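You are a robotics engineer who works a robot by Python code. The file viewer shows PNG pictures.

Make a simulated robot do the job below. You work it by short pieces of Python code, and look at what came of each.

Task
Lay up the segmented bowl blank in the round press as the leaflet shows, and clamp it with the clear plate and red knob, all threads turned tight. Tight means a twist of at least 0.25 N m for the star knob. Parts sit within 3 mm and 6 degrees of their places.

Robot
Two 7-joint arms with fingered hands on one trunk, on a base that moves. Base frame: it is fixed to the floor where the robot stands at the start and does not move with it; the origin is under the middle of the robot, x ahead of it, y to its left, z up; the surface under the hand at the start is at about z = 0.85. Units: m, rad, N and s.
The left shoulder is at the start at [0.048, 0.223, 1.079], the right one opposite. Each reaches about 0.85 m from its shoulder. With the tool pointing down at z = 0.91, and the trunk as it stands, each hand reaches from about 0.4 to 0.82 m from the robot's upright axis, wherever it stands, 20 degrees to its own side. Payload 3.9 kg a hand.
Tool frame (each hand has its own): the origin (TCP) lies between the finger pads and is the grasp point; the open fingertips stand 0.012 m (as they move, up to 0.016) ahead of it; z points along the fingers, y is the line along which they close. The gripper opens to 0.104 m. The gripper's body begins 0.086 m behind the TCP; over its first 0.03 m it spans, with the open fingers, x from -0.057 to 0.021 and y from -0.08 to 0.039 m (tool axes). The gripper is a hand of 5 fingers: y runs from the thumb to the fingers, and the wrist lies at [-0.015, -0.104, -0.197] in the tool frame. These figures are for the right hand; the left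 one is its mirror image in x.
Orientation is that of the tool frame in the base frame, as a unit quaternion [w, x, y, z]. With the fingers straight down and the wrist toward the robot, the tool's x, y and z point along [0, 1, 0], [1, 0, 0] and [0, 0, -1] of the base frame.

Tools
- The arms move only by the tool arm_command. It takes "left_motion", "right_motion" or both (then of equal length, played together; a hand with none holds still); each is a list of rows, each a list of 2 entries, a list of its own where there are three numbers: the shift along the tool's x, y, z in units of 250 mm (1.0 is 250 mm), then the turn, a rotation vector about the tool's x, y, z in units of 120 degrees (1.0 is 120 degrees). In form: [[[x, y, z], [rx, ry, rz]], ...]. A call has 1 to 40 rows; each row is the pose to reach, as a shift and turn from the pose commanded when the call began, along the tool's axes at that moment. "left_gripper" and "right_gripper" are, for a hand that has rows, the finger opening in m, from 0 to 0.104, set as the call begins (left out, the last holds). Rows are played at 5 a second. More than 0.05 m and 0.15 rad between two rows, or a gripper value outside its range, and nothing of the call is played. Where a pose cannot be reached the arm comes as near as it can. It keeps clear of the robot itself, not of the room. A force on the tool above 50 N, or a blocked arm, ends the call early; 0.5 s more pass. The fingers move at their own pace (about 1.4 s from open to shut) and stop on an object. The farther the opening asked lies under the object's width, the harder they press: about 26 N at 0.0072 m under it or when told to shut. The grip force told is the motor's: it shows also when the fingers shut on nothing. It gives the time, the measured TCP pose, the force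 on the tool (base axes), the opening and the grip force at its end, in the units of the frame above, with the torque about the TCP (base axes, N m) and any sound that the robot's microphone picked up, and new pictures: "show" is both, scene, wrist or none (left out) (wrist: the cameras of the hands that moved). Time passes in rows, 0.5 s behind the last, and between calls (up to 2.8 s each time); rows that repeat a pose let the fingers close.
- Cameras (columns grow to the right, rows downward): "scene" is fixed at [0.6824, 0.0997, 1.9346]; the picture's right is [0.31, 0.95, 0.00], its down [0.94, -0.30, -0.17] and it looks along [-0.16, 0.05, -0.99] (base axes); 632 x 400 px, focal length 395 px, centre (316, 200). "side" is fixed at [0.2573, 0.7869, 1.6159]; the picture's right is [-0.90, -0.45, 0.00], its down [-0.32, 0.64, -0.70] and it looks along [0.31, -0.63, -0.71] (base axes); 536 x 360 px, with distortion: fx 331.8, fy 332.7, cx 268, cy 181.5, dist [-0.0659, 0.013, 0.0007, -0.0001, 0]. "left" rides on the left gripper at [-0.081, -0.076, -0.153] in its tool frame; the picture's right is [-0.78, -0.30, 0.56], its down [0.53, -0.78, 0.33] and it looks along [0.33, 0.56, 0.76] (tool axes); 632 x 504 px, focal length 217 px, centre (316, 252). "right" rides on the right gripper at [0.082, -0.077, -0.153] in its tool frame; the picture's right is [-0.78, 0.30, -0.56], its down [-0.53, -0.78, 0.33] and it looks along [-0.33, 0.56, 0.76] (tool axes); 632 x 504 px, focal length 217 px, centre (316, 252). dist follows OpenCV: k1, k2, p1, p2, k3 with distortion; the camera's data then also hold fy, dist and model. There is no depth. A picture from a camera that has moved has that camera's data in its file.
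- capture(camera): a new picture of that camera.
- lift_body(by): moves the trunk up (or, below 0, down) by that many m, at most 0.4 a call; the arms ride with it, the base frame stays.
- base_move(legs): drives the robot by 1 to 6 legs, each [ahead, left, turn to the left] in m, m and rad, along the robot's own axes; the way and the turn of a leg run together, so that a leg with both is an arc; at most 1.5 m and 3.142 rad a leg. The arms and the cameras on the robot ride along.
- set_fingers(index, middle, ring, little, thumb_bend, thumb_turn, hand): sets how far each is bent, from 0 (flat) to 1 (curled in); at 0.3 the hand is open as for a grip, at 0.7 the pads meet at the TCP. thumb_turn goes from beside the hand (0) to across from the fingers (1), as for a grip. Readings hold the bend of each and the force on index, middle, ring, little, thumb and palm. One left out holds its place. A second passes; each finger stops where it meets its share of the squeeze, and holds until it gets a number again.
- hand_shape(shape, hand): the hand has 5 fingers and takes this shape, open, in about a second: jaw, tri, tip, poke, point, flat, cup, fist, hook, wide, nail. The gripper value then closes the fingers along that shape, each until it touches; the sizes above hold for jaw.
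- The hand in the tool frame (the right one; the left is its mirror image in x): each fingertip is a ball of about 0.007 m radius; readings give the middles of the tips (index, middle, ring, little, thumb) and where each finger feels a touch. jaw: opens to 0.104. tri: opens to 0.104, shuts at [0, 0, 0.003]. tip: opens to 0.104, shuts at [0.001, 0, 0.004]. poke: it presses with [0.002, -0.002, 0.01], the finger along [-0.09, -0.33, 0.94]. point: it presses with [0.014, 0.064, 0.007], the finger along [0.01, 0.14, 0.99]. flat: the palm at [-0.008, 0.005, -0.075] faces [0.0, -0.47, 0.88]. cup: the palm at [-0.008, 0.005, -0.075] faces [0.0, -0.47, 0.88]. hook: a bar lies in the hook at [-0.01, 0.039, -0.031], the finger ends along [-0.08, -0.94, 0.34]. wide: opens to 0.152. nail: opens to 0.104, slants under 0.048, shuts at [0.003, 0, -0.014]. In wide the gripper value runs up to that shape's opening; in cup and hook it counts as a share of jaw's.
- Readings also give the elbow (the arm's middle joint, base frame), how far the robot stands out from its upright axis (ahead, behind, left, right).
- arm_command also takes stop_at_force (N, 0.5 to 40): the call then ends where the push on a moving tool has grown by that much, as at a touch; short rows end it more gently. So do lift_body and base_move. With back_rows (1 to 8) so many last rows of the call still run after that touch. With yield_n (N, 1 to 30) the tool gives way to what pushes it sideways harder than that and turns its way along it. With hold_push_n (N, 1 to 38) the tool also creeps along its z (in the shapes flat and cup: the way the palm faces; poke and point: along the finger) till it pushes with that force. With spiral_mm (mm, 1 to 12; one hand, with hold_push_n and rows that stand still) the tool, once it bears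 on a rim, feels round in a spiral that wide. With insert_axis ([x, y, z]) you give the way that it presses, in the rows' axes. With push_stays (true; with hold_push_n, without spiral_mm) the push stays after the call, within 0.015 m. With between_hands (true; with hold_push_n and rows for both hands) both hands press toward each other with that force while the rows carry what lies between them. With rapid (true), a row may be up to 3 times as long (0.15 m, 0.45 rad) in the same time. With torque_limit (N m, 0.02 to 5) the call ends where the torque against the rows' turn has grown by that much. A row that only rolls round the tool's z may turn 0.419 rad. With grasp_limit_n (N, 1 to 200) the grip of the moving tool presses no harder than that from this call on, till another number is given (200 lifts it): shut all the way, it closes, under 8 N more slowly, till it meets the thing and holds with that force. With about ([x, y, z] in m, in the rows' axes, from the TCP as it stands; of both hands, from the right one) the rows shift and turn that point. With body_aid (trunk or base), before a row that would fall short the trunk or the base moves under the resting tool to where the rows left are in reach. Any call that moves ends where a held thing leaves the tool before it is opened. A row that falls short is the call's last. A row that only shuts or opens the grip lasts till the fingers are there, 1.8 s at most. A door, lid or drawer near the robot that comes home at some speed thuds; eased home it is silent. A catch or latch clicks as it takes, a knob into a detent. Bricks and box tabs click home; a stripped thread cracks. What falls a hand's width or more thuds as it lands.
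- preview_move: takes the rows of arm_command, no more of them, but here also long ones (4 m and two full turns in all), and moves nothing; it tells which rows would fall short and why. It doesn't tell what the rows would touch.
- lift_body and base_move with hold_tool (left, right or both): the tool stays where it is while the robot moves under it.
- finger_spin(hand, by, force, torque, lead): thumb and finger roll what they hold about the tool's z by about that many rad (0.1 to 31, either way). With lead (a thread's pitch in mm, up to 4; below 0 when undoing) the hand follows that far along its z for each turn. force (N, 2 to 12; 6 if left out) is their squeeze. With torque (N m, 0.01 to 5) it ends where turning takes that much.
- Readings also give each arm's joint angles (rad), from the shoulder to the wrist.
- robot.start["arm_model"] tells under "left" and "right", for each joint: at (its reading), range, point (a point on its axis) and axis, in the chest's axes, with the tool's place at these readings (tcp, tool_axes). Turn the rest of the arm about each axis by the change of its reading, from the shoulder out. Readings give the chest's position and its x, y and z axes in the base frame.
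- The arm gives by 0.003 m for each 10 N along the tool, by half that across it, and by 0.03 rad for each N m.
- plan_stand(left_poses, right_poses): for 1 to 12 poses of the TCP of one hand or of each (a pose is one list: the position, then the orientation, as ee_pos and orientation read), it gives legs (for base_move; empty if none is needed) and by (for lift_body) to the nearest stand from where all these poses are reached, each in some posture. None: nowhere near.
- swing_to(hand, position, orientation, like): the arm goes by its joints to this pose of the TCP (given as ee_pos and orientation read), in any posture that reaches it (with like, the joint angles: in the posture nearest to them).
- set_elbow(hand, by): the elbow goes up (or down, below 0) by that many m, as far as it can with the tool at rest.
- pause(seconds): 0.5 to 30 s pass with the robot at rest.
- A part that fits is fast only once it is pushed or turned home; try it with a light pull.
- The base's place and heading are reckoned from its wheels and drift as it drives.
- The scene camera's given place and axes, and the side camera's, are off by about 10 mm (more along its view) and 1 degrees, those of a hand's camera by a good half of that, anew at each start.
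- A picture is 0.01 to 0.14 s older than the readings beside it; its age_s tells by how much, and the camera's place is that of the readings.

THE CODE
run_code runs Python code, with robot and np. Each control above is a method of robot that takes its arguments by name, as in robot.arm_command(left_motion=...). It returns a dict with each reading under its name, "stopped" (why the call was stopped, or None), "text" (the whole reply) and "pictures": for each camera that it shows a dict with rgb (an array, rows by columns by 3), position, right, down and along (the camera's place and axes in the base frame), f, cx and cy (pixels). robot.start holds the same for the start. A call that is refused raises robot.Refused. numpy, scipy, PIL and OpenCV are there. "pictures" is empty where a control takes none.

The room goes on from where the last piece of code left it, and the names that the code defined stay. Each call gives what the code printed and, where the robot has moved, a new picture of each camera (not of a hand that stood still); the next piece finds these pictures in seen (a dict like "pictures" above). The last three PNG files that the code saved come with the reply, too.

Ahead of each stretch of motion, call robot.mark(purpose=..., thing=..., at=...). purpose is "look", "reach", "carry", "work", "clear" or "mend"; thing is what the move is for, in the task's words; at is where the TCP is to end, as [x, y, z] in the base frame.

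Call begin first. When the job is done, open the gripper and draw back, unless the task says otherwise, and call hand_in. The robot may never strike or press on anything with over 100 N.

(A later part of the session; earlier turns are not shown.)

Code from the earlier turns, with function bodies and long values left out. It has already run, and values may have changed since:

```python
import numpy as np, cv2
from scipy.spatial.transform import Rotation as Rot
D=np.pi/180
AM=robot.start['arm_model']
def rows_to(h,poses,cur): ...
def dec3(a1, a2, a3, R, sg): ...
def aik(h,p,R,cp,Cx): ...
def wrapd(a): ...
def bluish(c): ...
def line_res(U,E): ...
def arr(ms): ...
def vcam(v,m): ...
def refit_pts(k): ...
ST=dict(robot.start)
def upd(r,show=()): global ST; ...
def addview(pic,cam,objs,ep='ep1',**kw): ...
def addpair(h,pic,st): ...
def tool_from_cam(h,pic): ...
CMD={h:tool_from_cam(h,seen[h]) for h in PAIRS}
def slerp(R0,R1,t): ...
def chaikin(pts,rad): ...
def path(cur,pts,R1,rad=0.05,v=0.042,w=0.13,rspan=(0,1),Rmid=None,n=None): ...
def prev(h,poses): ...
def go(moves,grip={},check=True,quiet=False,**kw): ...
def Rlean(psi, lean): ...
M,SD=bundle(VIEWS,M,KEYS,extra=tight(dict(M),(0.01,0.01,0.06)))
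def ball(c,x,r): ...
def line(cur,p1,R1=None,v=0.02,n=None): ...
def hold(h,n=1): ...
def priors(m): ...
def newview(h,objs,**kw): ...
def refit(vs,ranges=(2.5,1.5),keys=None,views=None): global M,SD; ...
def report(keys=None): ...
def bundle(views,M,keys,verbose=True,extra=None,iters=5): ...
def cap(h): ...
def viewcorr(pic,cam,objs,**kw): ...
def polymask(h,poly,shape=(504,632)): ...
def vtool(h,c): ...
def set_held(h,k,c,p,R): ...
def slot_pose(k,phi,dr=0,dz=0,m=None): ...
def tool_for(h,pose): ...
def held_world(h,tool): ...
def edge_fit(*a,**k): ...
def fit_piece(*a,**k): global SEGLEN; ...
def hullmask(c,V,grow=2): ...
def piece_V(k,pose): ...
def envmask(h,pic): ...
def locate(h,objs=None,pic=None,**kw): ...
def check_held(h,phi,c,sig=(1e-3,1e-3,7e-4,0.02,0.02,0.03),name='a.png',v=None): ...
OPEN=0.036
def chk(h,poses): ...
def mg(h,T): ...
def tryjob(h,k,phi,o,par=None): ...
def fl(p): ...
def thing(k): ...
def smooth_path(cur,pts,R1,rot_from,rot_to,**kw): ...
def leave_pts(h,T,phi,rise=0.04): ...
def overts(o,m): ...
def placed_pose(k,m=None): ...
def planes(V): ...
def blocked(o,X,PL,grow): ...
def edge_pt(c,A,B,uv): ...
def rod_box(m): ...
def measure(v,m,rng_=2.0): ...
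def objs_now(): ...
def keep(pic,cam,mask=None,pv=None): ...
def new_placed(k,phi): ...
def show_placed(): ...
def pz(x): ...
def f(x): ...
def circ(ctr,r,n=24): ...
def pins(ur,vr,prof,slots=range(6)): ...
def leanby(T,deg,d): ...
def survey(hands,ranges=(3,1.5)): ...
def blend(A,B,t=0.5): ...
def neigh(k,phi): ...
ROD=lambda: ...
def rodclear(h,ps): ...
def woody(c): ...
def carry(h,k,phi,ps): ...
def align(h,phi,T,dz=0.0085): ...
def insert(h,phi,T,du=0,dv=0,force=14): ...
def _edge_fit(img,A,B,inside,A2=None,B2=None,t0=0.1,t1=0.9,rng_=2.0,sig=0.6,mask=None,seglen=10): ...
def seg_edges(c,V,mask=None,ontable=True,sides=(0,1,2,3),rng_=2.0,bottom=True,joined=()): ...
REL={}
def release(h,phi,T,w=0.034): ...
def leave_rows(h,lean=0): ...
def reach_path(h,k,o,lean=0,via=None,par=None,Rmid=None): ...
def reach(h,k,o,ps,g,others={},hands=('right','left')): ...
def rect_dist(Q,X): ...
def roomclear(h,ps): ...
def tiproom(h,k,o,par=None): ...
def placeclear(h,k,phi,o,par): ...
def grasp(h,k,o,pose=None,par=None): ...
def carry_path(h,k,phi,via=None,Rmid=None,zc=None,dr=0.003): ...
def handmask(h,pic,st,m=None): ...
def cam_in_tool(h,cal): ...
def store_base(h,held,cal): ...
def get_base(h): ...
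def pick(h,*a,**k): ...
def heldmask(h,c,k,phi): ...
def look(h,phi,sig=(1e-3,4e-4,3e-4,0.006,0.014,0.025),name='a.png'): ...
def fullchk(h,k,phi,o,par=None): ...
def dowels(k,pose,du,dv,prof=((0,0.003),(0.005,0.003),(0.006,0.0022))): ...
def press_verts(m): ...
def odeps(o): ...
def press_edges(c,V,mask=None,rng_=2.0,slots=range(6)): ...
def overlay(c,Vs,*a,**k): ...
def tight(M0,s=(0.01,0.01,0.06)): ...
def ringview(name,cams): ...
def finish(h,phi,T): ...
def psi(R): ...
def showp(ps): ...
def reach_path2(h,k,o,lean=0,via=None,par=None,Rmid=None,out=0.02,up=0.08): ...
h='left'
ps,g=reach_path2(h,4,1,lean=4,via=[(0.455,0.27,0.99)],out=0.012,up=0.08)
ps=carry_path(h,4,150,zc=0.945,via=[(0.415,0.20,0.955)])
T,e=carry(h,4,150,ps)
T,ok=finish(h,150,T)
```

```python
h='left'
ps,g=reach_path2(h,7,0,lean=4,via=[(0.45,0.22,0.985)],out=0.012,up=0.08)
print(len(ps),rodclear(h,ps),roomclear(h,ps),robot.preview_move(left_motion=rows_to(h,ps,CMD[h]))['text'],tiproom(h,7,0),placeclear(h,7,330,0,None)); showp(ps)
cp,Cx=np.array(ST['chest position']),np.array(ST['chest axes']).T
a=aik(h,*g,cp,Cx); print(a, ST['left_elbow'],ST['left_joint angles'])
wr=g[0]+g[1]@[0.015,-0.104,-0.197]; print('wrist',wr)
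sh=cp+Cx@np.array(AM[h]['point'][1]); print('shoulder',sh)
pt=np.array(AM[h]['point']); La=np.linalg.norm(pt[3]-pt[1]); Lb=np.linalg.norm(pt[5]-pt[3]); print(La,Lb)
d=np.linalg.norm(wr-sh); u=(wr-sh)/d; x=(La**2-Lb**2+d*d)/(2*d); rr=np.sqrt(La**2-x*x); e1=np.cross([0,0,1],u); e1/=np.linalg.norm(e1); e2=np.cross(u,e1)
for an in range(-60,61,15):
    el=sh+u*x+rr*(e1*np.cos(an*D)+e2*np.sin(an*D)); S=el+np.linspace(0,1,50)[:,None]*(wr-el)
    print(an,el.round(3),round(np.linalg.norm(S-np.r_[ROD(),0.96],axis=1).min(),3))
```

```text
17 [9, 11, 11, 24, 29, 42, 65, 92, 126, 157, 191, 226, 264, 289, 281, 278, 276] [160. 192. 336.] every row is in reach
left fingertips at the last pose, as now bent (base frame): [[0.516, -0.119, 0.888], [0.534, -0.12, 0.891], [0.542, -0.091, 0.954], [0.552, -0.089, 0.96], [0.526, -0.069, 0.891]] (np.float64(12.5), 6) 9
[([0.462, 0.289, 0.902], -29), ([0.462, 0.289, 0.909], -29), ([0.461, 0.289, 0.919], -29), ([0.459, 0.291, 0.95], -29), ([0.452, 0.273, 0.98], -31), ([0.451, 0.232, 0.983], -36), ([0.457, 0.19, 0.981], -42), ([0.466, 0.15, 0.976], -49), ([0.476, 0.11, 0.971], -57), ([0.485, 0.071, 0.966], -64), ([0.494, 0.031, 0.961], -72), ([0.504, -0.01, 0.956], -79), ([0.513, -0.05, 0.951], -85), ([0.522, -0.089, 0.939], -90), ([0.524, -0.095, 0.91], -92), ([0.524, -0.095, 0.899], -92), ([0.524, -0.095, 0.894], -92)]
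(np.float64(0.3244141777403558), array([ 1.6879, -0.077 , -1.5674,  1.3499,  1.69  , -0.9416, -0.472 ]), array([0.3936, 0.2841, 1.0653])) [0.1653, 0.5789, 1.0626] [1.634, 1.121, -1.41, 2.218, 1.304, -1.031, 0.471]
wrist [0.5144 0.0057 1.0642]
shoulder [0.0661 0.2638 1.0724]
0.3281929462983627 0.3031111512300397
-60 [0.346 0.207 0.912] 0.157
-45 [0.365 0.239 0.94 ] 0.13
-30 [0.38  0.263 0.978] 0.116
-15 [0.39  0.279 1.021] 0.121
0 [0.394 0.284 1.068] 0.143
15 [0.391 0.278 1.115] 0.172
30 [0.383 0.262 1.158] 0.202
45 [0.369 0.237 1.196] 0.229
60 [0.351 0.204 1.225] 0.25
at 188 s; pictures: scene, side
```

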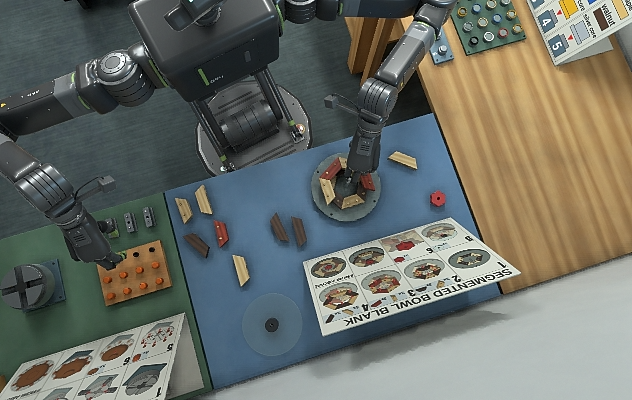

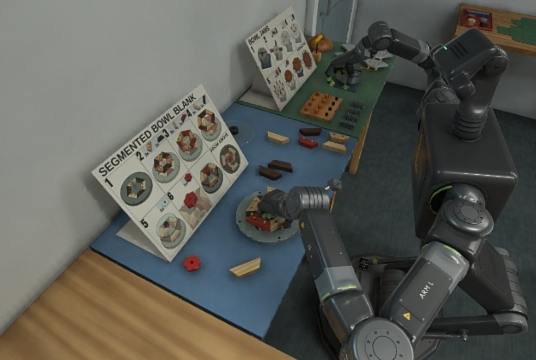

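```python
T=reach(h,7,0,ps,g,hands=('left','right'))
print(ST['left_elbow'])
pick(h,7,0,T)
ps=carry_path(h,7,330,zc=0.95,via=[(0.565,0.15,0.96)])
print(len(ps),rodclear(h,ps),roomclear(h,ps),prev(h,ps),ST['left_elbow']); showp(ps)
```

```text
left rows 17 t 191.9 at [ 0.5245 -0.0959  0.8928] err mm [ 1.  -0.7 -1.4] rot [-0.09  0.13  0.14] F [0.6, 0.3, 0.4] M [0.01, -0.04, 0.05] w 0.0357 0.1
n 4729 median px 0.09 rms 0.199
placed #8 at 240: u 0.0 v 0.1 z 0.3 mm yaw 1.7 deg sd [0.1 0.1 0.1]
placed #11 at 180: u -0.2 v 0.5 z 0.1 mm yaw 1.5 deg sd [0.1 0.1 0.1]
placed #3 at 0: u -0.0 v -0.2 z 0.2 mm yaw 0.4 deg sd [0.1 0.1 0.1]
placed #14 at 60: u 0.3 v 0.3 z 0.2 mm yaw 0.2 deg sd [0.1 0.1 0.1]
placed #17 at 300: u 0.0 v 0.2 z -0.1 mm yaw -0.4 deg sd [0.2 0.2 0.1]
placed #5 at 120: u 0.4 v -0.2 z 0.3 mm yaw 1.4 deg sd [0.1 0.2 0.1]
placed #13 at 210: u 0.0 v 0.4 z 0.6 mm yaw 2.4 deg sd [0.2 0.4 0.2]
placed #15 at 270: u 0.5 v 0.9 z 0.6 mm yaw 0.2 deg sd [0.2 0.3 0.2]
placed #18 at 90: u 0.2 v -0.0 z -0.2 mm yaw 0.5 deg sd [0.3 0.5 0.5]
placed #4 at 150: u -0.3 v 0.1 z 0.6 mm yaw 0.7 deg sd [0.3 0.5 0.5]
to go [ -1.2   0.3 -29. ] [ 0.04 -0.13 -0.07]
[0.3933, 0.2849, 1.0822]
left rows 6 t 193.8 at [ 0.5245 -0.0961  0.8643] err mm [ 1.1 -0.7 -1. ] rot [-0.08  0.1   0.2 ] F [0.1, -0.4, 0.3] M [-0.01, 0.01, 0.0] w 0.0357 0.1
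cam fit n 71 press 0 med px 0.21 corr [ 0.2  0.2 -1.1  1.8  0.7  5.3] sd [0.31 0.21 0.14]
grasp error mm (tool) [0.5 0.2 0.3]
  >> left_mean force: [-0.11, 0.18, 0.11]
  >> right_mean force: [-0.01, 0.03, 0.05]
w 0.021 [7.2, 7.2, 0.1, 0.1, 14.3, 0.1] [[-0.0085, 0.0119, 0.0039], [0.0088, 0.0123, 0.0034], None, None, [0.0, -0.0139, 0.003]] F [-0.11, 0.18, 0.11]
cam fit n 68 press 0 med px 0.23 corr [-0.2  0.9 -0.7  1.6  2.   6.3] sd [0.33 0.21 0.14]
piece fit n 25 rms px 0.16 d mm [-0.01  0.08 -0.05] deg [ 0.23  0.25 -0.81] sd [0.14 0.2  0.19] [0.4  0.54 0.36]
held 7 origin in tool mm [ 0.3 -0.8 14.6]
16 [272, 280, 291, 260, 227, 197, 168, 138, 108, 78, 54, 27, 18, 17, 15, 13] [ 92. 189. 280.] every row is in reach [0.3943, 0.2873, 1.0718]
[([0.524, -0.095, 0.875], -92), ([0.524, -0.095, 0.905], -91), ([0.526, -0.082, 0.942], -86), ([0.533, -0.044, 0.952], -79), ([0.539, -0.008, 0.954], -72), ([0.544, 0.026, 0.955], -65), ([0.55, 0.059, 0.956], -58), ([0.556, 0.093, 0.958], -50), ([0.562, 0.129, 0.959], -43), ([0.572, 0.168, 0.96], -36), ([0.58, 0.207, 0.956], -31), ([0.564, 0.224, 0.939], -29), ([0.557, 0.228, 0.933], -29), ([0.556, 0.229, 0.928], -29), ([0.555, 0.229, 0.923], -29), ([0.554, 0.23, 0.921], -29)]
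at 195 s; pictures: scene, left, side, c.png, b.png
```

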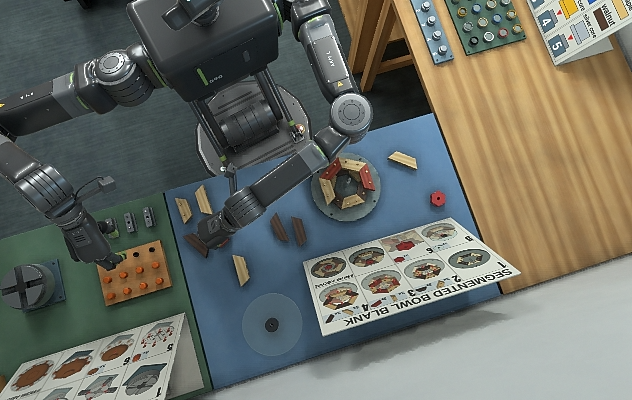

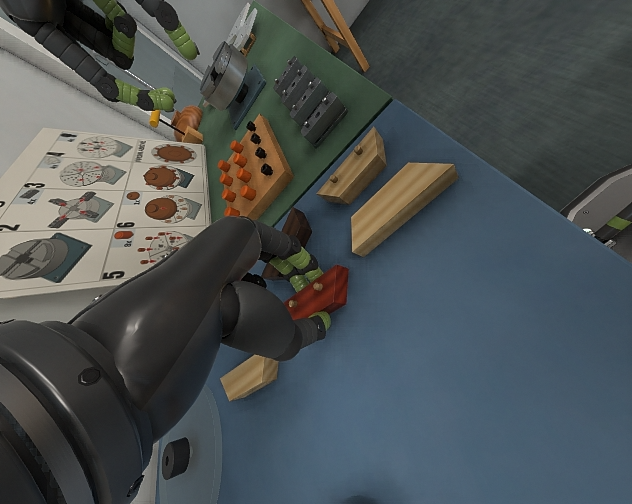

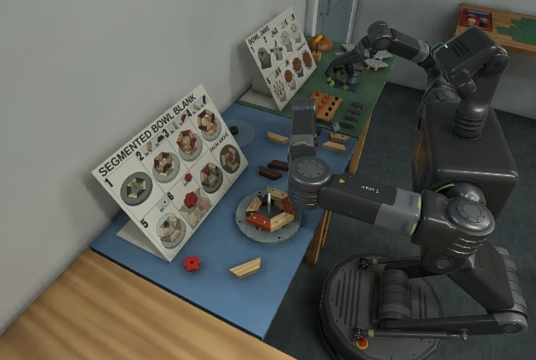

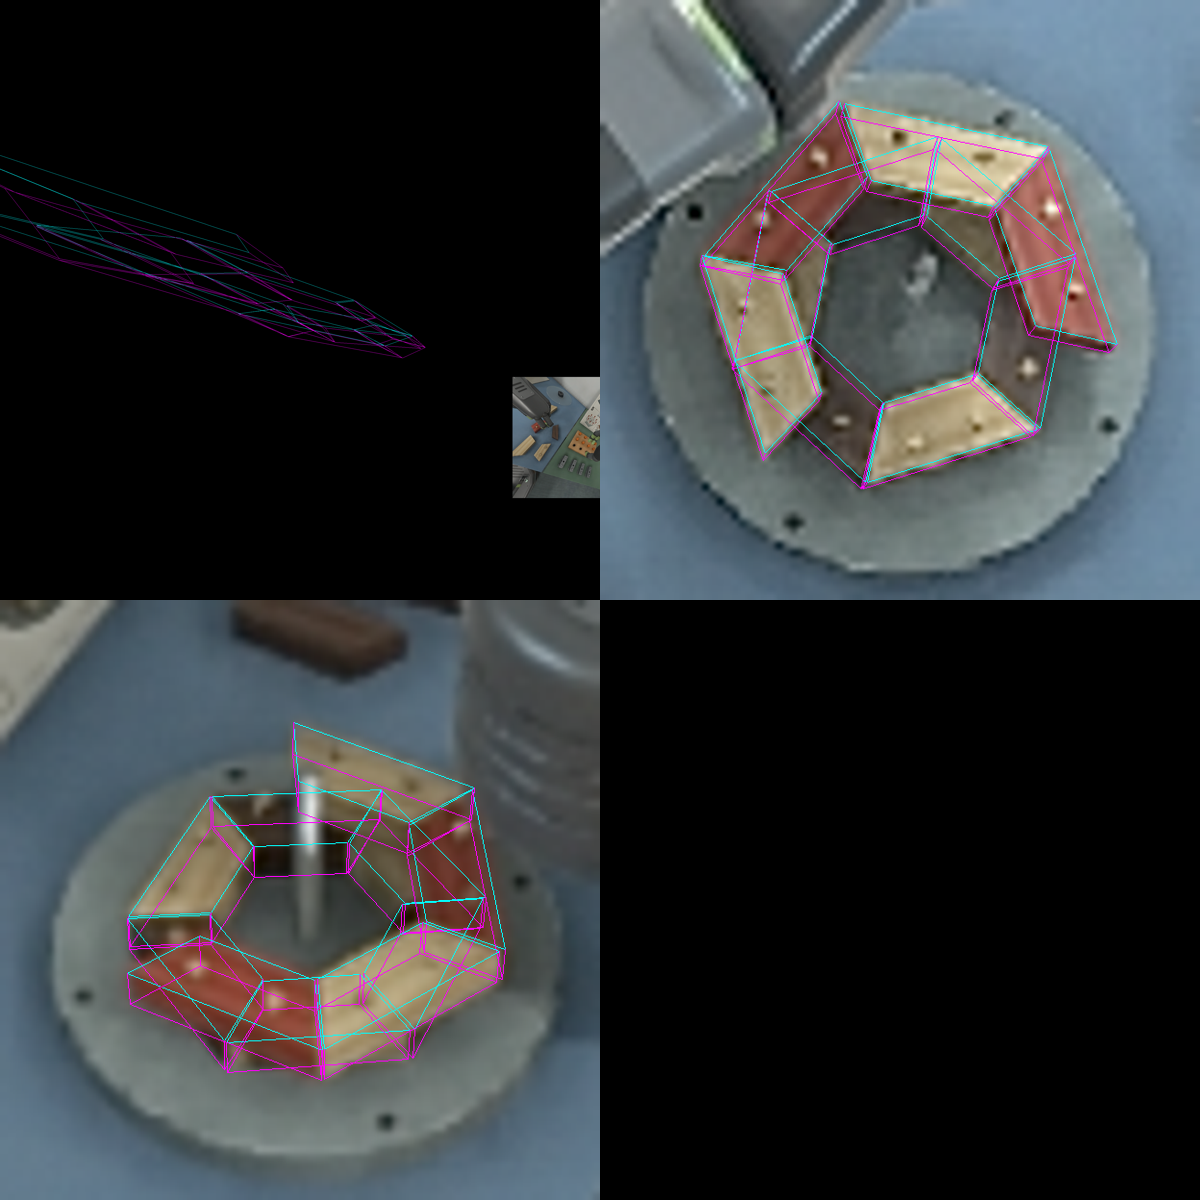

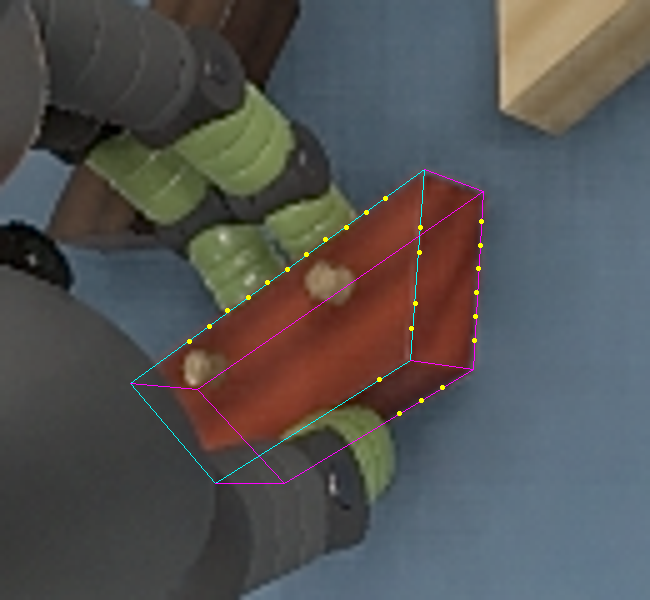

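```python
T,e=carry(h,7,330,ps)
assert np.abs(e[:2]-[0.003,0]).max()<0.003
T,ok=finish(h,330,T)
```

```text
left rows 16 t 198.9 at [0.5539 0.2301 0.9223] err mm [-0.4  0.5  1.2] rot [-0.08 -0.12  0.2 ] F [0.2, 0.3, 0.3] M [0.03, 0.03, 0.02] w 0.0206 16.4
cam fit n 163 press 2 med px 0.28 corr [ 0.5  1.1  0.3  5.4  0.9 -1.2] sd [0.18 0.1  0.08]
piece fit n 22 rms px 0.18 d mm [-0.23  0.34  0.05] deg [ 0.02 -0.23  0.36] sd [0.19 0.2  0.28] [0.32 0.68 0.34]
piece vs slot (u,v,z) mm [ 2.27  0.26 21.53] [-0.16 -0.59  0.4 ]
held 7 origin in tool mm [ 0.6 -1.  14.6]
left rows 5 t 200.2 at [0.5514 0.2299 0.9079] err mm [-0.8 -0.6 -0.6] rot [0.04 0.25 0.46] F [-0.6, -0.3, -0.7] M [0.01, -0.01, -0.01] w 0.0206 16.1
[7.1, 7.0, 0.0, 0.0, 14.2, 0.1] [[-0.0088, 0.0121, 0.0042], [0.0086, 0.0117, 0.0042], None, None, [-0.0003, -0.0143, 0.0029]]
cam fit n 155 press 2 med px 0.26 corr [-1.   1.3  0.5  4.  -0.2 -1.9] sd [0.16 0.09 0.06]
piece fit n 22 rms px 0.20 d mm [-0.29  0.18  0.1 ] deg [-0.1   0.23  0.44] sd [0.18 0.22 0.27] [0.32 0.66 0.33]
piece vs slot (u,v,z) mm [0.15 0.01 7.96] [-0.32  0.48  0.48]
held 7 origin in tool mm [ 0.4 -1.1 14.5]
left rows 7 t 201.8 at [0.5519 0.2304 0.9005] err mm [-0.4 -0.3  1.7] rot [ 0.48 -0.01  0.04] F [-0.4, -0.2, 2.1] M [-0.04, -0.03, 0.01] w 0.0206 16.1
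[7.3, 7.1, 0.0, 0.0, 14.6, 0.0] [[-0.0089, 0.0119, 0.0033], [0.0092, 0.0117, 0.0037], None, None, [-0.0004, -0.0137, 0.0025]] F slot [-0.2454 -0.3739  2.1   ]
cam fit n 149 press 2 med px 0.22 corr [ 0.1  0.9  0.3  3.2  0.9 -0.5] sd [0.14 0.09 0.06]
piece fit n 20 rms px 0.14 d mm [-0.16  0.13 -0.01] deg [-0.12  0.17  0.58] sd [0.31 0.47 0.51] [0.95 0.77 0.61]
piece vs slot (u,v,z) mm [ 0.24 -0.19 -0.1 ] [0.28 0.05 0.07]
held 7 origin in tool mm [ 0.4 -0.9 14.6]
open 0.0332 [0.0, 0.1, 0.0, 0.0, 0.1, 0.0] None F [0.1, 0.1, 0.0]
cam fit n 150 press 2 med px 0.22 corr [-1.   0.3  0.9  3.1 -0.  -2.4] sd [0.15 0.09 0.06]
piece fit n 19 rms px 0.12 d mm [ 0.05 -0.17 -0.13] deg [0.49 0.06 0.07] sd [0.36 0.55 0.58] [1.2  0.75 0.73]
tips in piece [[24.9, -11.1, 7.6], [25.1, 7.3, 10.6], [-24.7, -2.7, 9.8]] dy -0.3
at 203 s; pictures: scene, left, side, a.png
```

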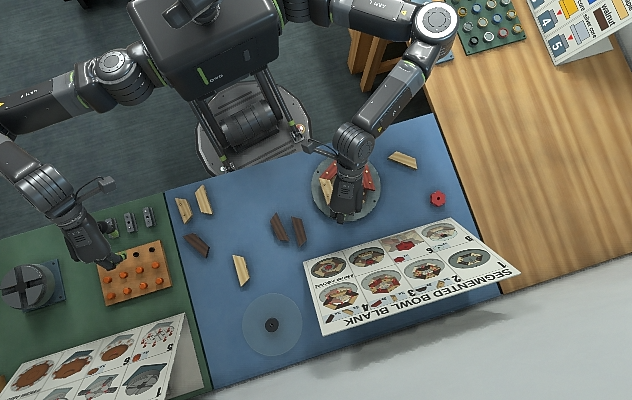

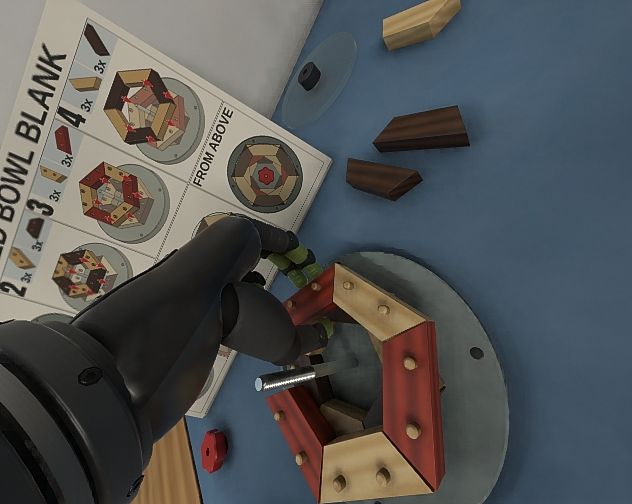

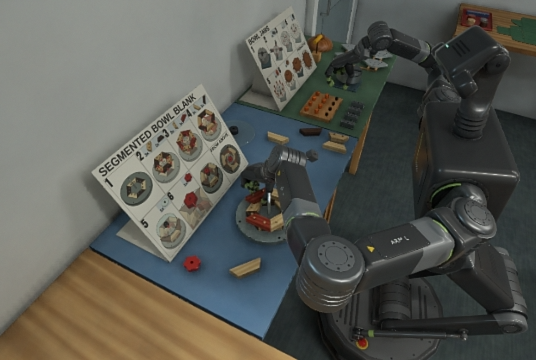

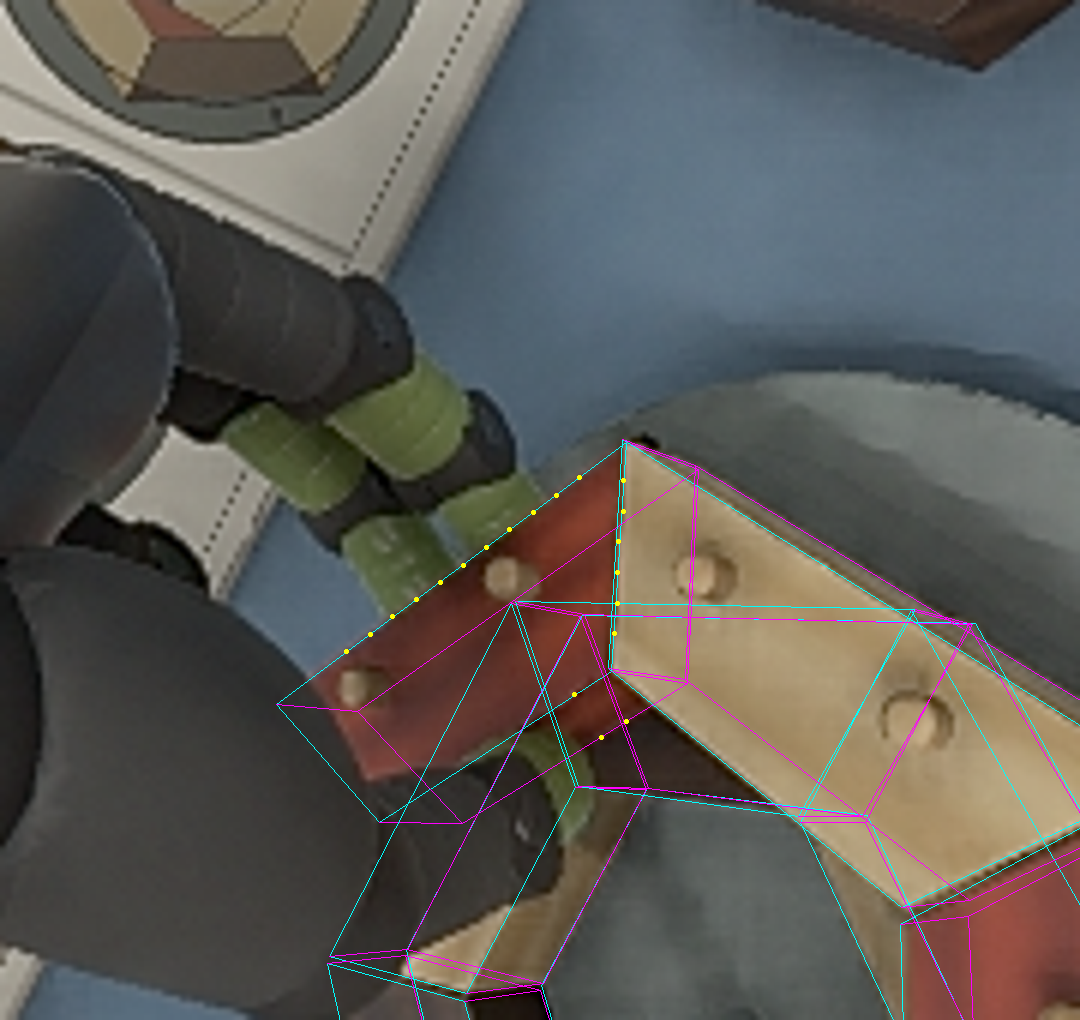

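```python
RODV=[locate('left',objs_now())[0]]
h='left'
psL,gL=reach_path2(h,16,0,lean=0,via=[(0.555,0.31,0.995)],out=0.006,up=0.085)
print(len(psL),rodclear(h,psL),roomclear(h,psL),prev(h,psL),tiproom(h,16,0),placeclear(h,16,300,0,None)); showp(psL)
h='right'
g=grasp(h,1,0)
ps=smooth_path(CMD[h],[g[0]+[0,0,0.09],g[0]+[0,0,0.034]],g[1],0.0,0.02,rad=0.04)+[(g[0]+[0,0,0.029],g[1])]
print(len(ps),roomclear(h,ps),prev(h,ps+[g]),tiproom(h,1,0),placeclear(h,1,30,0,None)); showp(ps)
print(ST['right_joint angles'],ST['right_elbow'])
```

```text
cam fit n 152 press 2 med px 0.22 corr [-1.   0.2  0.9  2.9 -0.4 -2.2] sd [0.15 0.1  0.06]
14 [8, 8, 11, 20, 29, 39, 61, 69, 88, 111, 134, 136, 136, 135] [ 89. 455. 303.] every row is in reach (np.float64(287.4), 10) 14
[([0.552, 0.231, 0.902], -30), ([0.552, 0.231, 0.909], -30), ([0.553, 0.23, 0.919], -30), ([0.555, 0.229, 0.947], -30), ([0.557, 0.237, 0.982], -30), ([0.556, 0.274, 0.99], -31), ([0.551, 0.312, 0.991], -33), ([0.535, 0.345, 0.981], -35), ([0.517, 0.376, 0.968], -36), ([0.499, 0.407, 0.956], -38), ([0.483, 0.434, 0.935], -39), ([0.481, 0.437, 0.907], -39), ([0.481, 0.437, 0.898], -39), ([0.481, 0.437, 0.893], -39)]
15 [247. 207. 350.] every row is in reach (np.float64(4.4), 2) 9
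[([0.498, -0.305, 0.989], -2), ([0.492, -0.291, 0.985], -7), ([0.485, -0.276, 0.981], -15), ([0.48, -0.263, 0.978], -22), ([0.474, -0.251, 0.975], -29), ([0.469, -0.239, 0.972], -37), ([0.464, -0.227, 0.969], -44), ([0.459, -0.215, 0.966], -51), ([0.454, -0.203, 0.963], -59), ([0.449, -0.191, 0.957], -66), ([0.444, -0.18, 0.948], -74), ([0.441, -0.174, 0.931], -81), ([0.441, -0.173, 0.91], -85), ([0.441, -0.173, 0.899], -85), ([0.441, -0.173, 0.894], -85)]
[1.962, 1.768, -1.361, 2.258, 1.421, -1.452, 0.679] [0.1753, -0.4945, 1.0665]
at 203 s; pictures: scene, side
```

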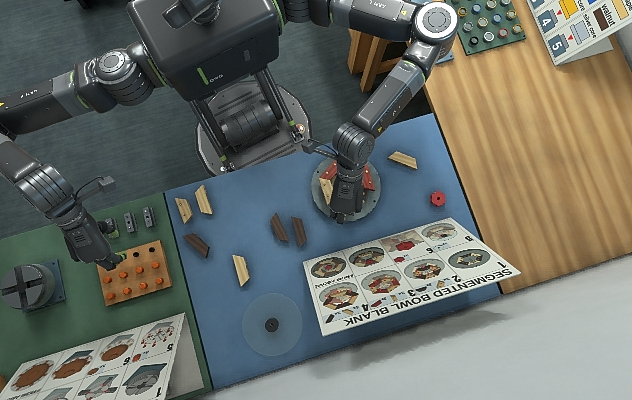

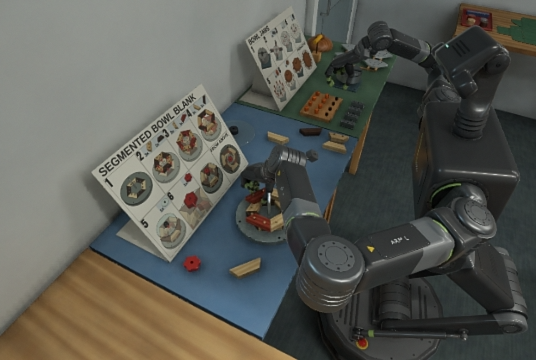

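```python
robot.mark(purpose='reach',thing=thing(1),at=fl(g[0]))
r=go({'right':ps,'left':psL},{'right':OPEN,'left':OPEN})
vs=survey(['right','left']); T=vtool('right',vcam(vs[0],M))
g=grasp(h,1,0); print('to go',((g[0]-T[0])*1e3).round(1),(Rot.from_matrix(g[1]@T[1].T).as_rotvec()/D).round(2))
print(ST['right_joint angles'],ST['right_elbow'],ST['chest position'],tiproom(h,1,0))
```

```text
right rows 15 t 207.5 at [ 0.4405 -0.1734  0.8925] err mm [-0.1 -0.2 -1.7] rot [ 0.02 -0.16  0.08] F [-0.4, 0.2, 0.1] M [0.02, 0.0, -0.01] w 0.0377 0.1
left rows 15 t 207.5 at [0.4811 0.4365 0.8934] err mm [-0.3 -0.7  0.7] rot [ 0.36 -0.24 -0.18] F [0.5, 0.2, 0.3] M [0.01, -0.04, 0.0] w 0.0344 0.1
n 4967 median px 0.092 rms 0.202
placed #8 at 240: u 0.0 v 0.1 z 0.3 mm yaw 1.6 deg sd [0.1 0.1 0.1]
placed #11 at 180: u -0.2 v 0.5 z 0.1 mm yaw 1.5 deg sd [0.1 0.1 0.1]
placed #3 at 0: u -0.1 v -0.2 z 0.2 mm yaw 0.3 deg sd [0.1 0.1 0.1]
placed #14 at 60: u 0.2 v 0.3 z 0.2 mm yaw 0.2 deg sd [0.1 0.1 0.1]
placed #17 at 300: u 0.0 v 0.1 z -0.1 mm yaw -0.4 deg sd [0.1 0.2 0.1]
placed #5 at 120: u 0.5 v -0.1 z 0.3 mm yaw 1.2 deg sd [0.1 0.2 0.1]
placed #13 at 210: u 0.1 v 0.4 z 0.8 mm yaw 1.0 deg sd [0.1 0.2 0.2]
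placed #15 at 270: u 0.5 v 0.4 z 0.7 mm yaw 0.3 deg sd [0.2 0.2 0.1]
placed #18 at 90: u -0.0 v 0.8 z 0.2 mm yaw -0.7 deg sd [0.2 0.2 0.3]
placed #4 at 150: u -0.2 v 0.1 z 0.8 mm yaw 0.3 deg sd [0.2 0.2 0.2]
placed #7 at 330: u -0.3 v -0.2 z 0.6 mm yaw -0.3 deg sd [0.4 0.3 0.3]
to go [  0.4  -1.3 -27.7] [-0.07  0.18 -0.05]
[2.372, 0.775, -2.274, 2.265, 1.812, -1.777, 2.899] [0.3944, -0.344, 1.2151] [0.0709, 0.0392, 1.0793] (np.float64(4.4), 2)
at 208 s; pictures: scene, right, left, side, c.png
```

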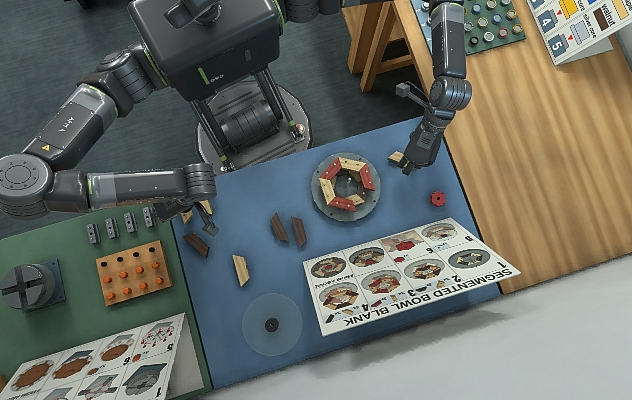

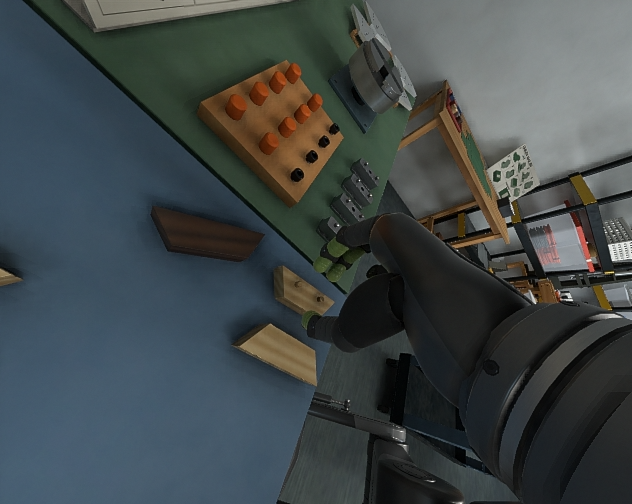

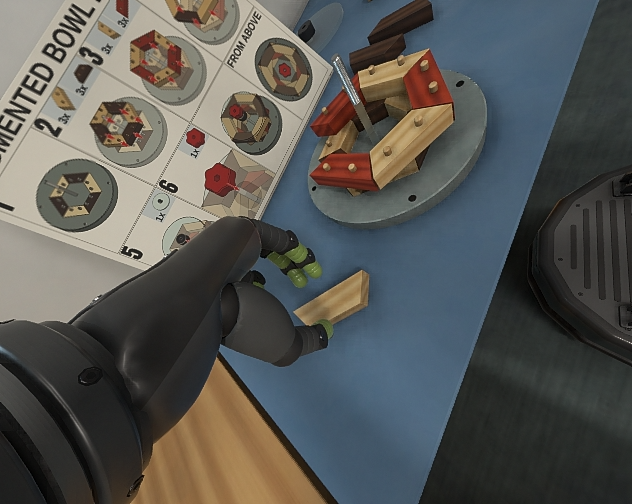

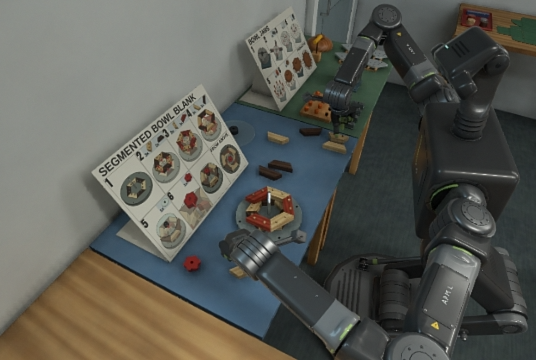

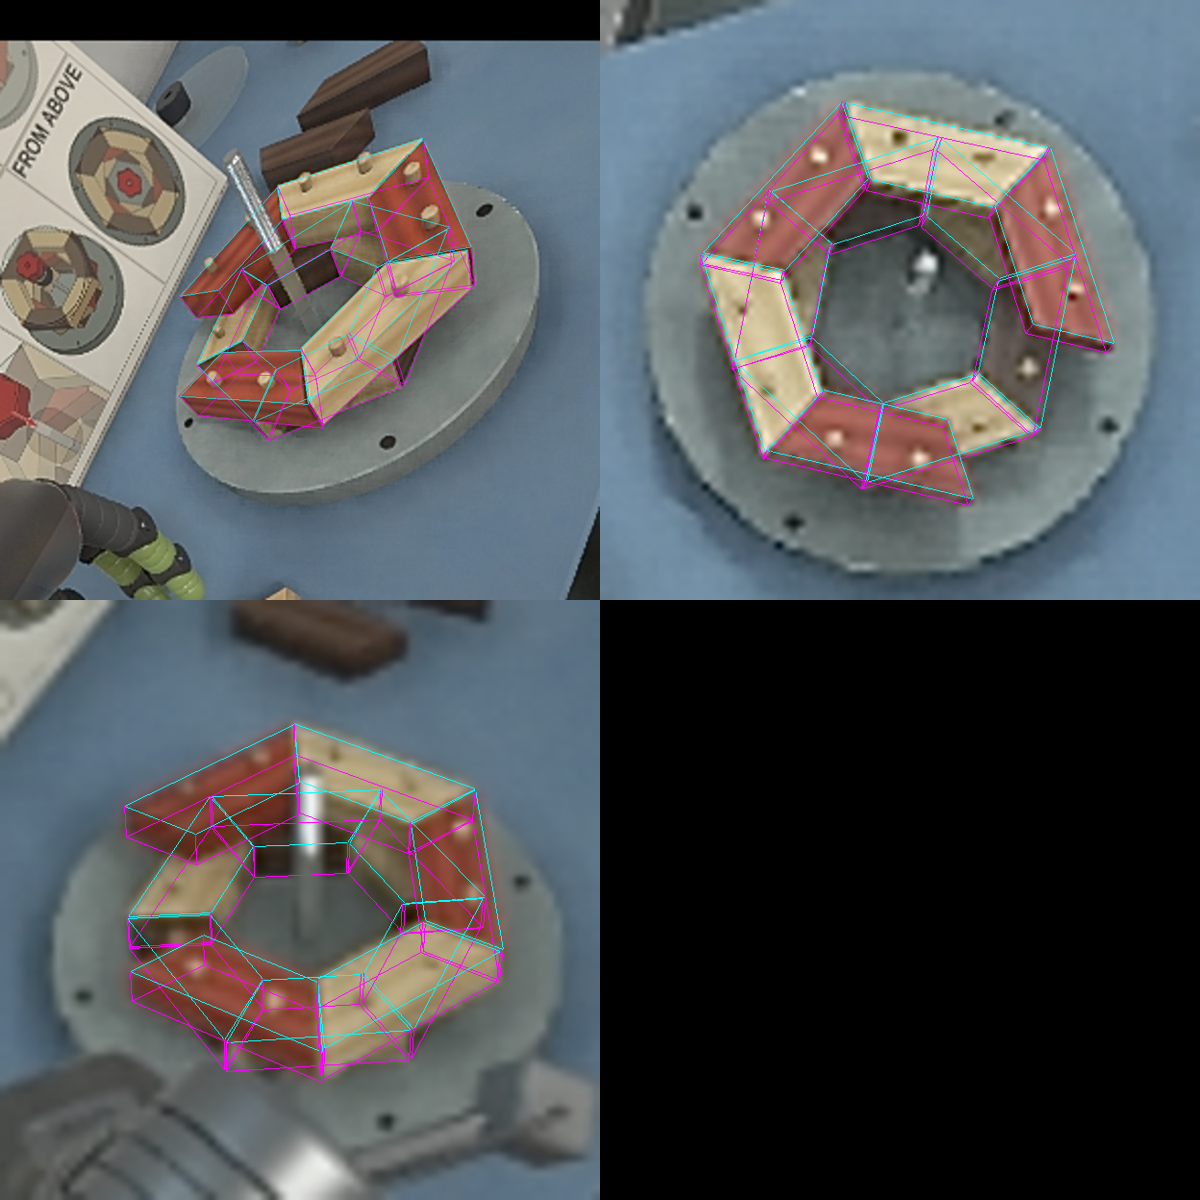

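```python
RODV.append(vcam(vs[1],M))
pick(h,1,0,T)
for via in ([(0.53,-0.02,0.965),(0.60,0.20,0.985)],):
    ps=carry_path(h,1,30,zc=0.95,via=via)
    print(len(ps),rodclear(h,ps),roomclear(h,ps),prev(h,ps)); showp(ps)
```

```text
right rows 6 t 209.2 at [ 0.4396 -0.173   0.864 ] err mm [-1.   0.5 -1.2] rot [ 0.   -0.06  0.08] F [0.0, 0.5, 0.4] M [-0.02, 0.02, 0.01] w 0.0377 0.0
cam fit n 44 press 0 med px 0.06 corr [ 0.1 -0.2 -1.3  1.3  1.   0.8] sd [0.35 0.35 0.15]
grasp error mm (tool) [-0.4 -0.8  0.1]
  >> left_mean force: [0.07, -0.26, 0.1]
  >> right_mean force: [-0.08, 0.04, 0.09]
w 0.0218 [6.7, 7.7, 0.0, 0.1, 14.5, 0.0] [[0.0088, 0.0118, 0.0038], [-0.0072, 0.0123, 0.0039], None, None, [0.0004, -0.0131, 0.0033]] F [-0.08, 0.04, 0.09]
cam fit n 41 press 0 med px 0.06 corr [-0.3  0.1 -0.9  1.1  0.7  1.1] sd [0.36 0.35 0.17]
piece fit n 22 rms px 0.09 d mm [-0.06  0.18  0.01] deg [ 0.05  0.24 -1.4 ] sd [0.19 0.23 0.19] [0.41 0.55 0.51]
held 1 origin in tool mm [-0.8 -0.  14.6]
23 [332, 337, 328, 294, 262, 235, 211, 191, 174, 160, 150, 144, 126, 106, 88, 72, 56, 48, 26, 17, 16, 13, 12] [ 88. 220. 261.] every row is in reach
[([0.44, -0.173, 0.875], -85), ([0.44, -0.173, 0.906], -84), ([0.447, -0.161, 0.943], -78), ([0.467, -0.128, 0.954], -71), ([0.485, -0.097, 0.957], -63), ([0.501, -0.069, 0.96], -56), ([0.517, -0.042, 0.963], -49), ([0.53, -0.015, 0.965], -42), ([0.54, 0.012, 0.968], -34), ([0.549, 0.04, 0.97], -27), ([0.558, 0.067, 0.973], -20), ([0.567, 0.095, 0.975], -13), ([0.576, 0.124, 0.978], -5), ([0.585, 0.153, 0.981], 2), ([0.593, 0.185, 0.982], 9), ([0.596, 0.22, 0.979], 17), ([0.592, 0.259, 0.971], 24), ([0.583, 0.296, 0.959], 30), ([0.563, 0.296, 0.939], 31), ([0.556, 0.292, 0.933], 31), ([0.555, 0.291, 0.928], 31), ([0.554, 0.291, 0.923], 31), ([0.553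, 0.291, 0.921], 31)]
at 211 s; pictures: scene, right, side, b.png
```

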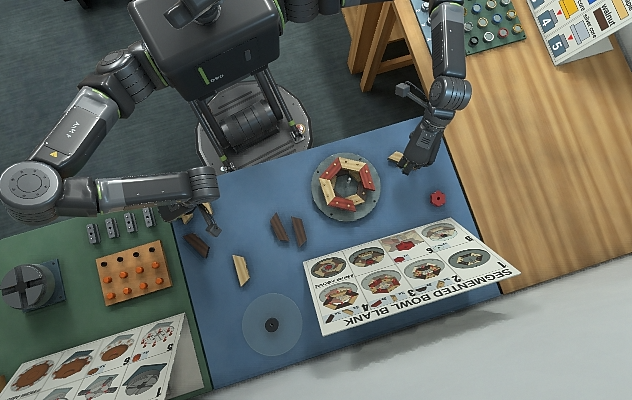

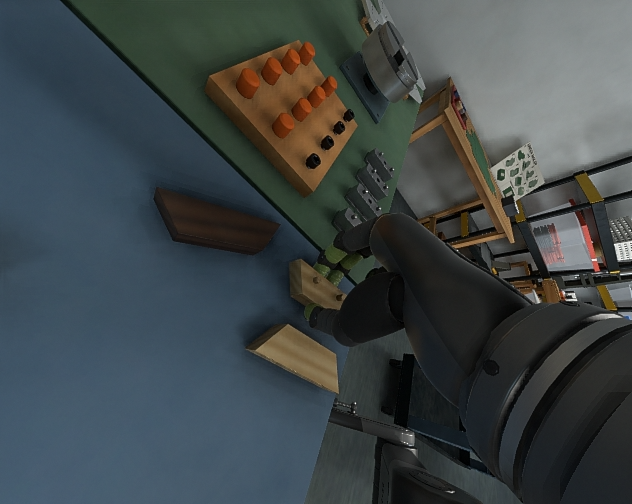

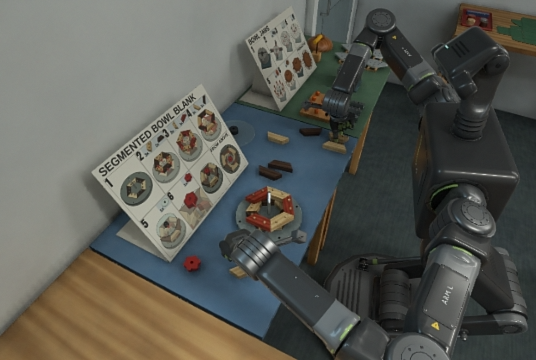

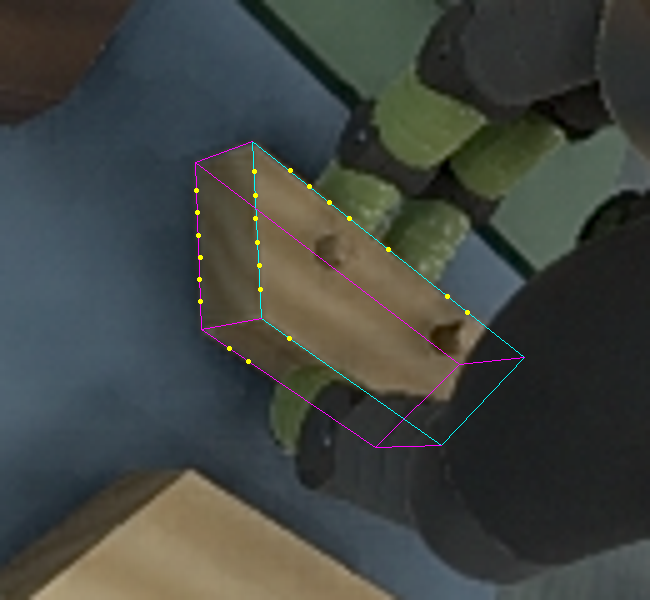

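```python
T,e=carry(h,1,30,ps)
assert np.abs(e[:2]-[0.003,0]).max()<0.003
T,ok=finish(h,30,T)
```

```text
right rows 23 t 215.9 at [0.5546 0.2904 0.9221] err mm [ 1.2 -0.2  1.1] rot [ 0.22 -0.12 -0.3 ] F [0.1, 0.0, -1.1] M [-0.01, -0.01, -0.04] w 0.0216 16.0
cam fit n 172 press 4 med px 0.14 corr [ 0.4 -0.8  0.5 -1.  -0.2 -0.4] sd [0.1  0.13 0.09]
piece fit n 23 rms px 0.15 d mm [-0.13  0.21 -0.07] deg [-0.15  0.08  0.53] sd [0.2  0.19 0.27] [0.31 0.54 0.41]
piece vs slot (u,v,z) mm [ 4.75 -0.57 22.04] [-0.04 -0.08  0.22]
held 1 origin in tool mm [-0.6 -0.2 14.6]
right rows 5 t 217.2 at [0.5515 0.2871 0.909 ] err mm [ 0.1 -2.   0.4] rot [ 0.12 -0.21  0.17] F [-0.2, -0.1, -0.5] M [-0.03, -0.04, -0.02] w 0.0216 16.4
[6.4, 7.9, 0.0, 0.0, 14.2, 0.1] [[0.0096, 0.0113, 0.0043], [-0.0077, 0.0122, 0.0045], None, None, [0.0005, -0.0134, 0.0021]]
cam fit n 160 press 4 med px 0.14 corr [-0.5 -1.4  0.5 -1.3 -0.7 -2.1] sd [0.09 0.13 0.07]
piece fit n 18 rms px 0.14 d mm [-0.16  0.24 -0.03] deg [-0.06  0.49  0.68] sd [0.2  0.22 0.27] [0.32 0.55 0.43]
piece vs slot (u,v,z) mm [ 0.39 -0.93  8.57] [0.03 0.29 0.37]
held 1 origin in tool mm [-0.6 -0.3 14.6]
check first [ 0.0004 -0.0009  0.0086] None
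at 217 s; pictures: scene, right, side, a.png
```

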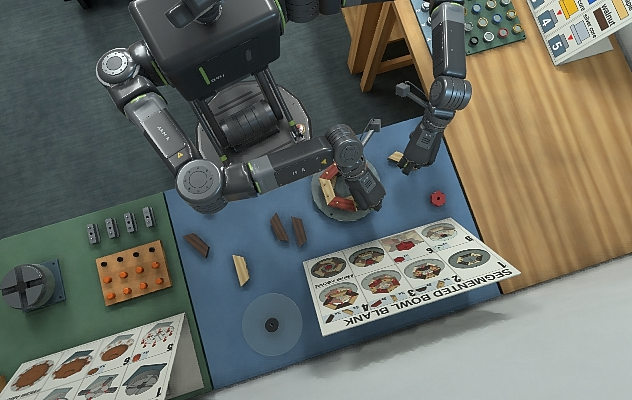

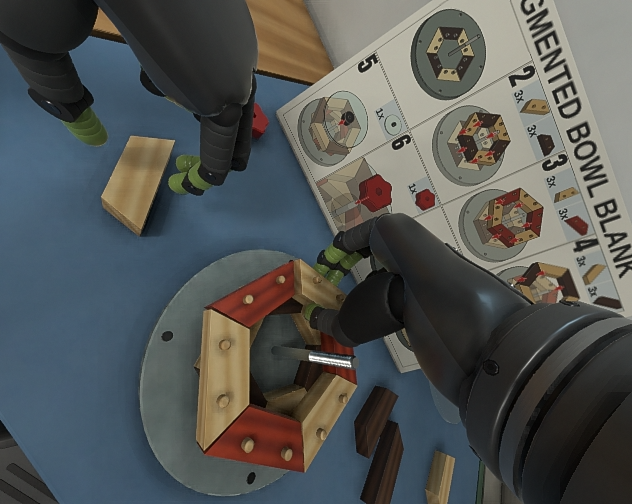

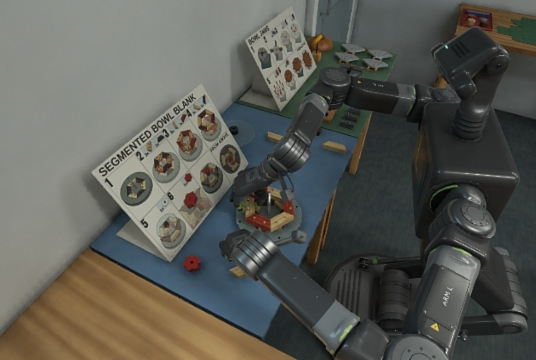

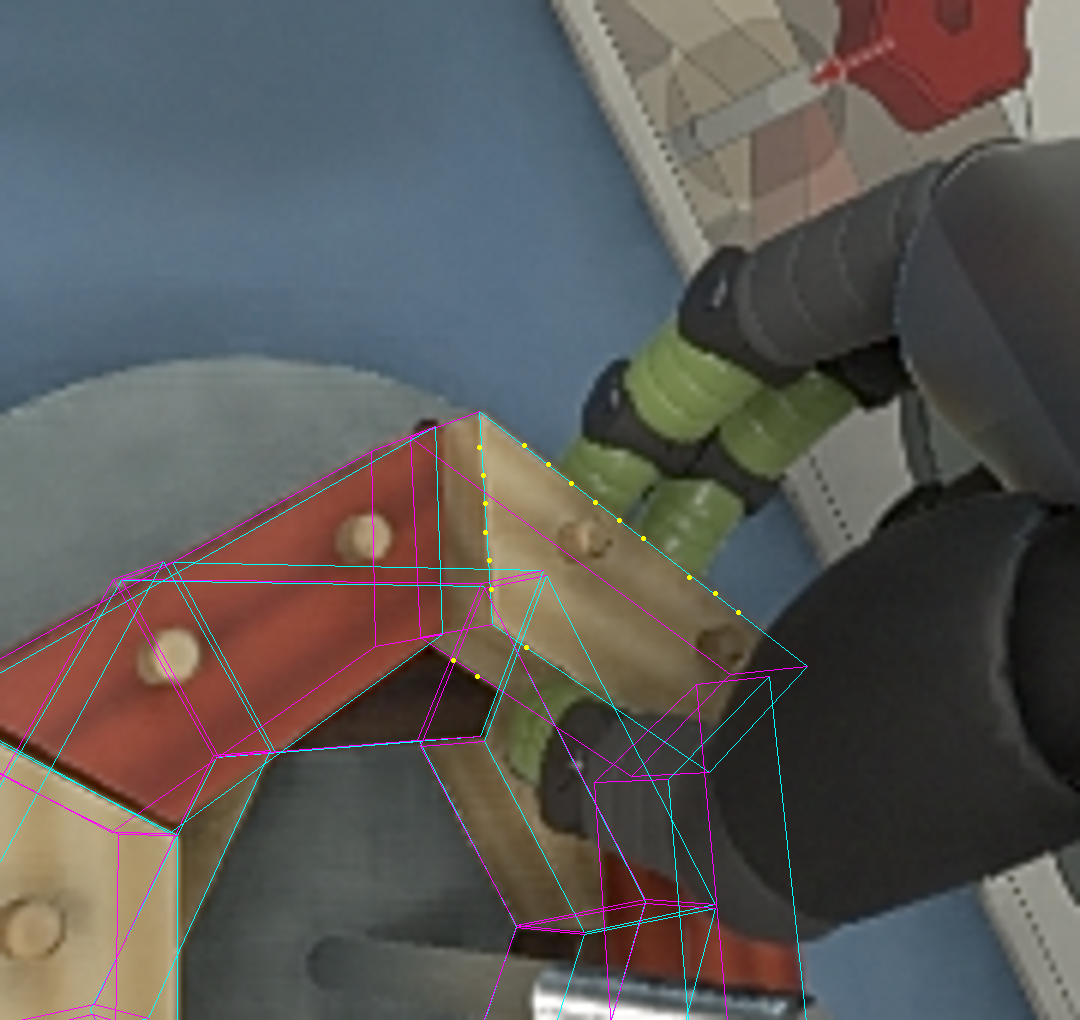

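```python
RODV.append(locate(h,objs_now())[0])
T,e,r=insert(h,30,T)
if abs(e[2])<0.0013: T=release(h,30,T)
```

```text
cam fit n 161 press 4 med px 0.14 corr [-0.5 -1.4  0.5 -1.3 -0.8 -2.1] sd [0.09 0.12 0.07]
right rows 7 t 219.0 at [0.5505 0.2875 0.9001] err mm [-0.9 -1.6  1.3] rot [-0.12  0.21 -0.2 ] F [-1.2, -0.4, 3.4] M [0.02, -0.01, 0.0] w 0.0217 15.9
[6.4, 8.2, 0.1, 0.1, 15.3, 0.0] [[0.009, 0.0122, 0.0039], [-0.0081, 0.0119, 0.0029], None, None, [0.0005, -0.0136, 0.0023]] F slot [-1.2399  0.2505  3.4   ]
cam fit n 161 press 4 med px 0.14 corr [-0.4 -1.3  0.1  0.3 -1.  -1.1] sd [0.08 0.12 0.06]
piece fit n 17 rms px 0.17 d mm [-0.05  0.1   0.09] deg [-0.12 -0.17  0.44] sd [0.31 0.46 0.49] [0.94 0.65 0.64]
piece vs slot (u,v,z) mm [-0.16  0.02  0.15] [-0.05 -0.36 -0.38]
held 1 origin in tool mm [-0.8 -0.1 14.5]
open 0.0344 [0.1, 0.0, 0.1, 0.0, 0.1, 0.0] None F [-0.2, 0.0, -0.2]
cam fit n 163 press 4 med px 0.14 corr [-0.3 -0.7 -0.5 -2.5  0.  -0.7] sd [0.08 0.11 0.06]
piece fit n 19 rms px 0.13 d mm [-0.31  0.24  0.03] deg [-0.28 -0.39 -0.22] sd [0.35 0.53 0.55] [1.19 0.7  0.77]
tips in piece [[23.1, 11.7, 7.1], [24.2, -7.0, 10.0], [-24.7, 1.5, 11.1]] dy 0.5
at 221 s; pictures: scene, right, side, a.png
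```

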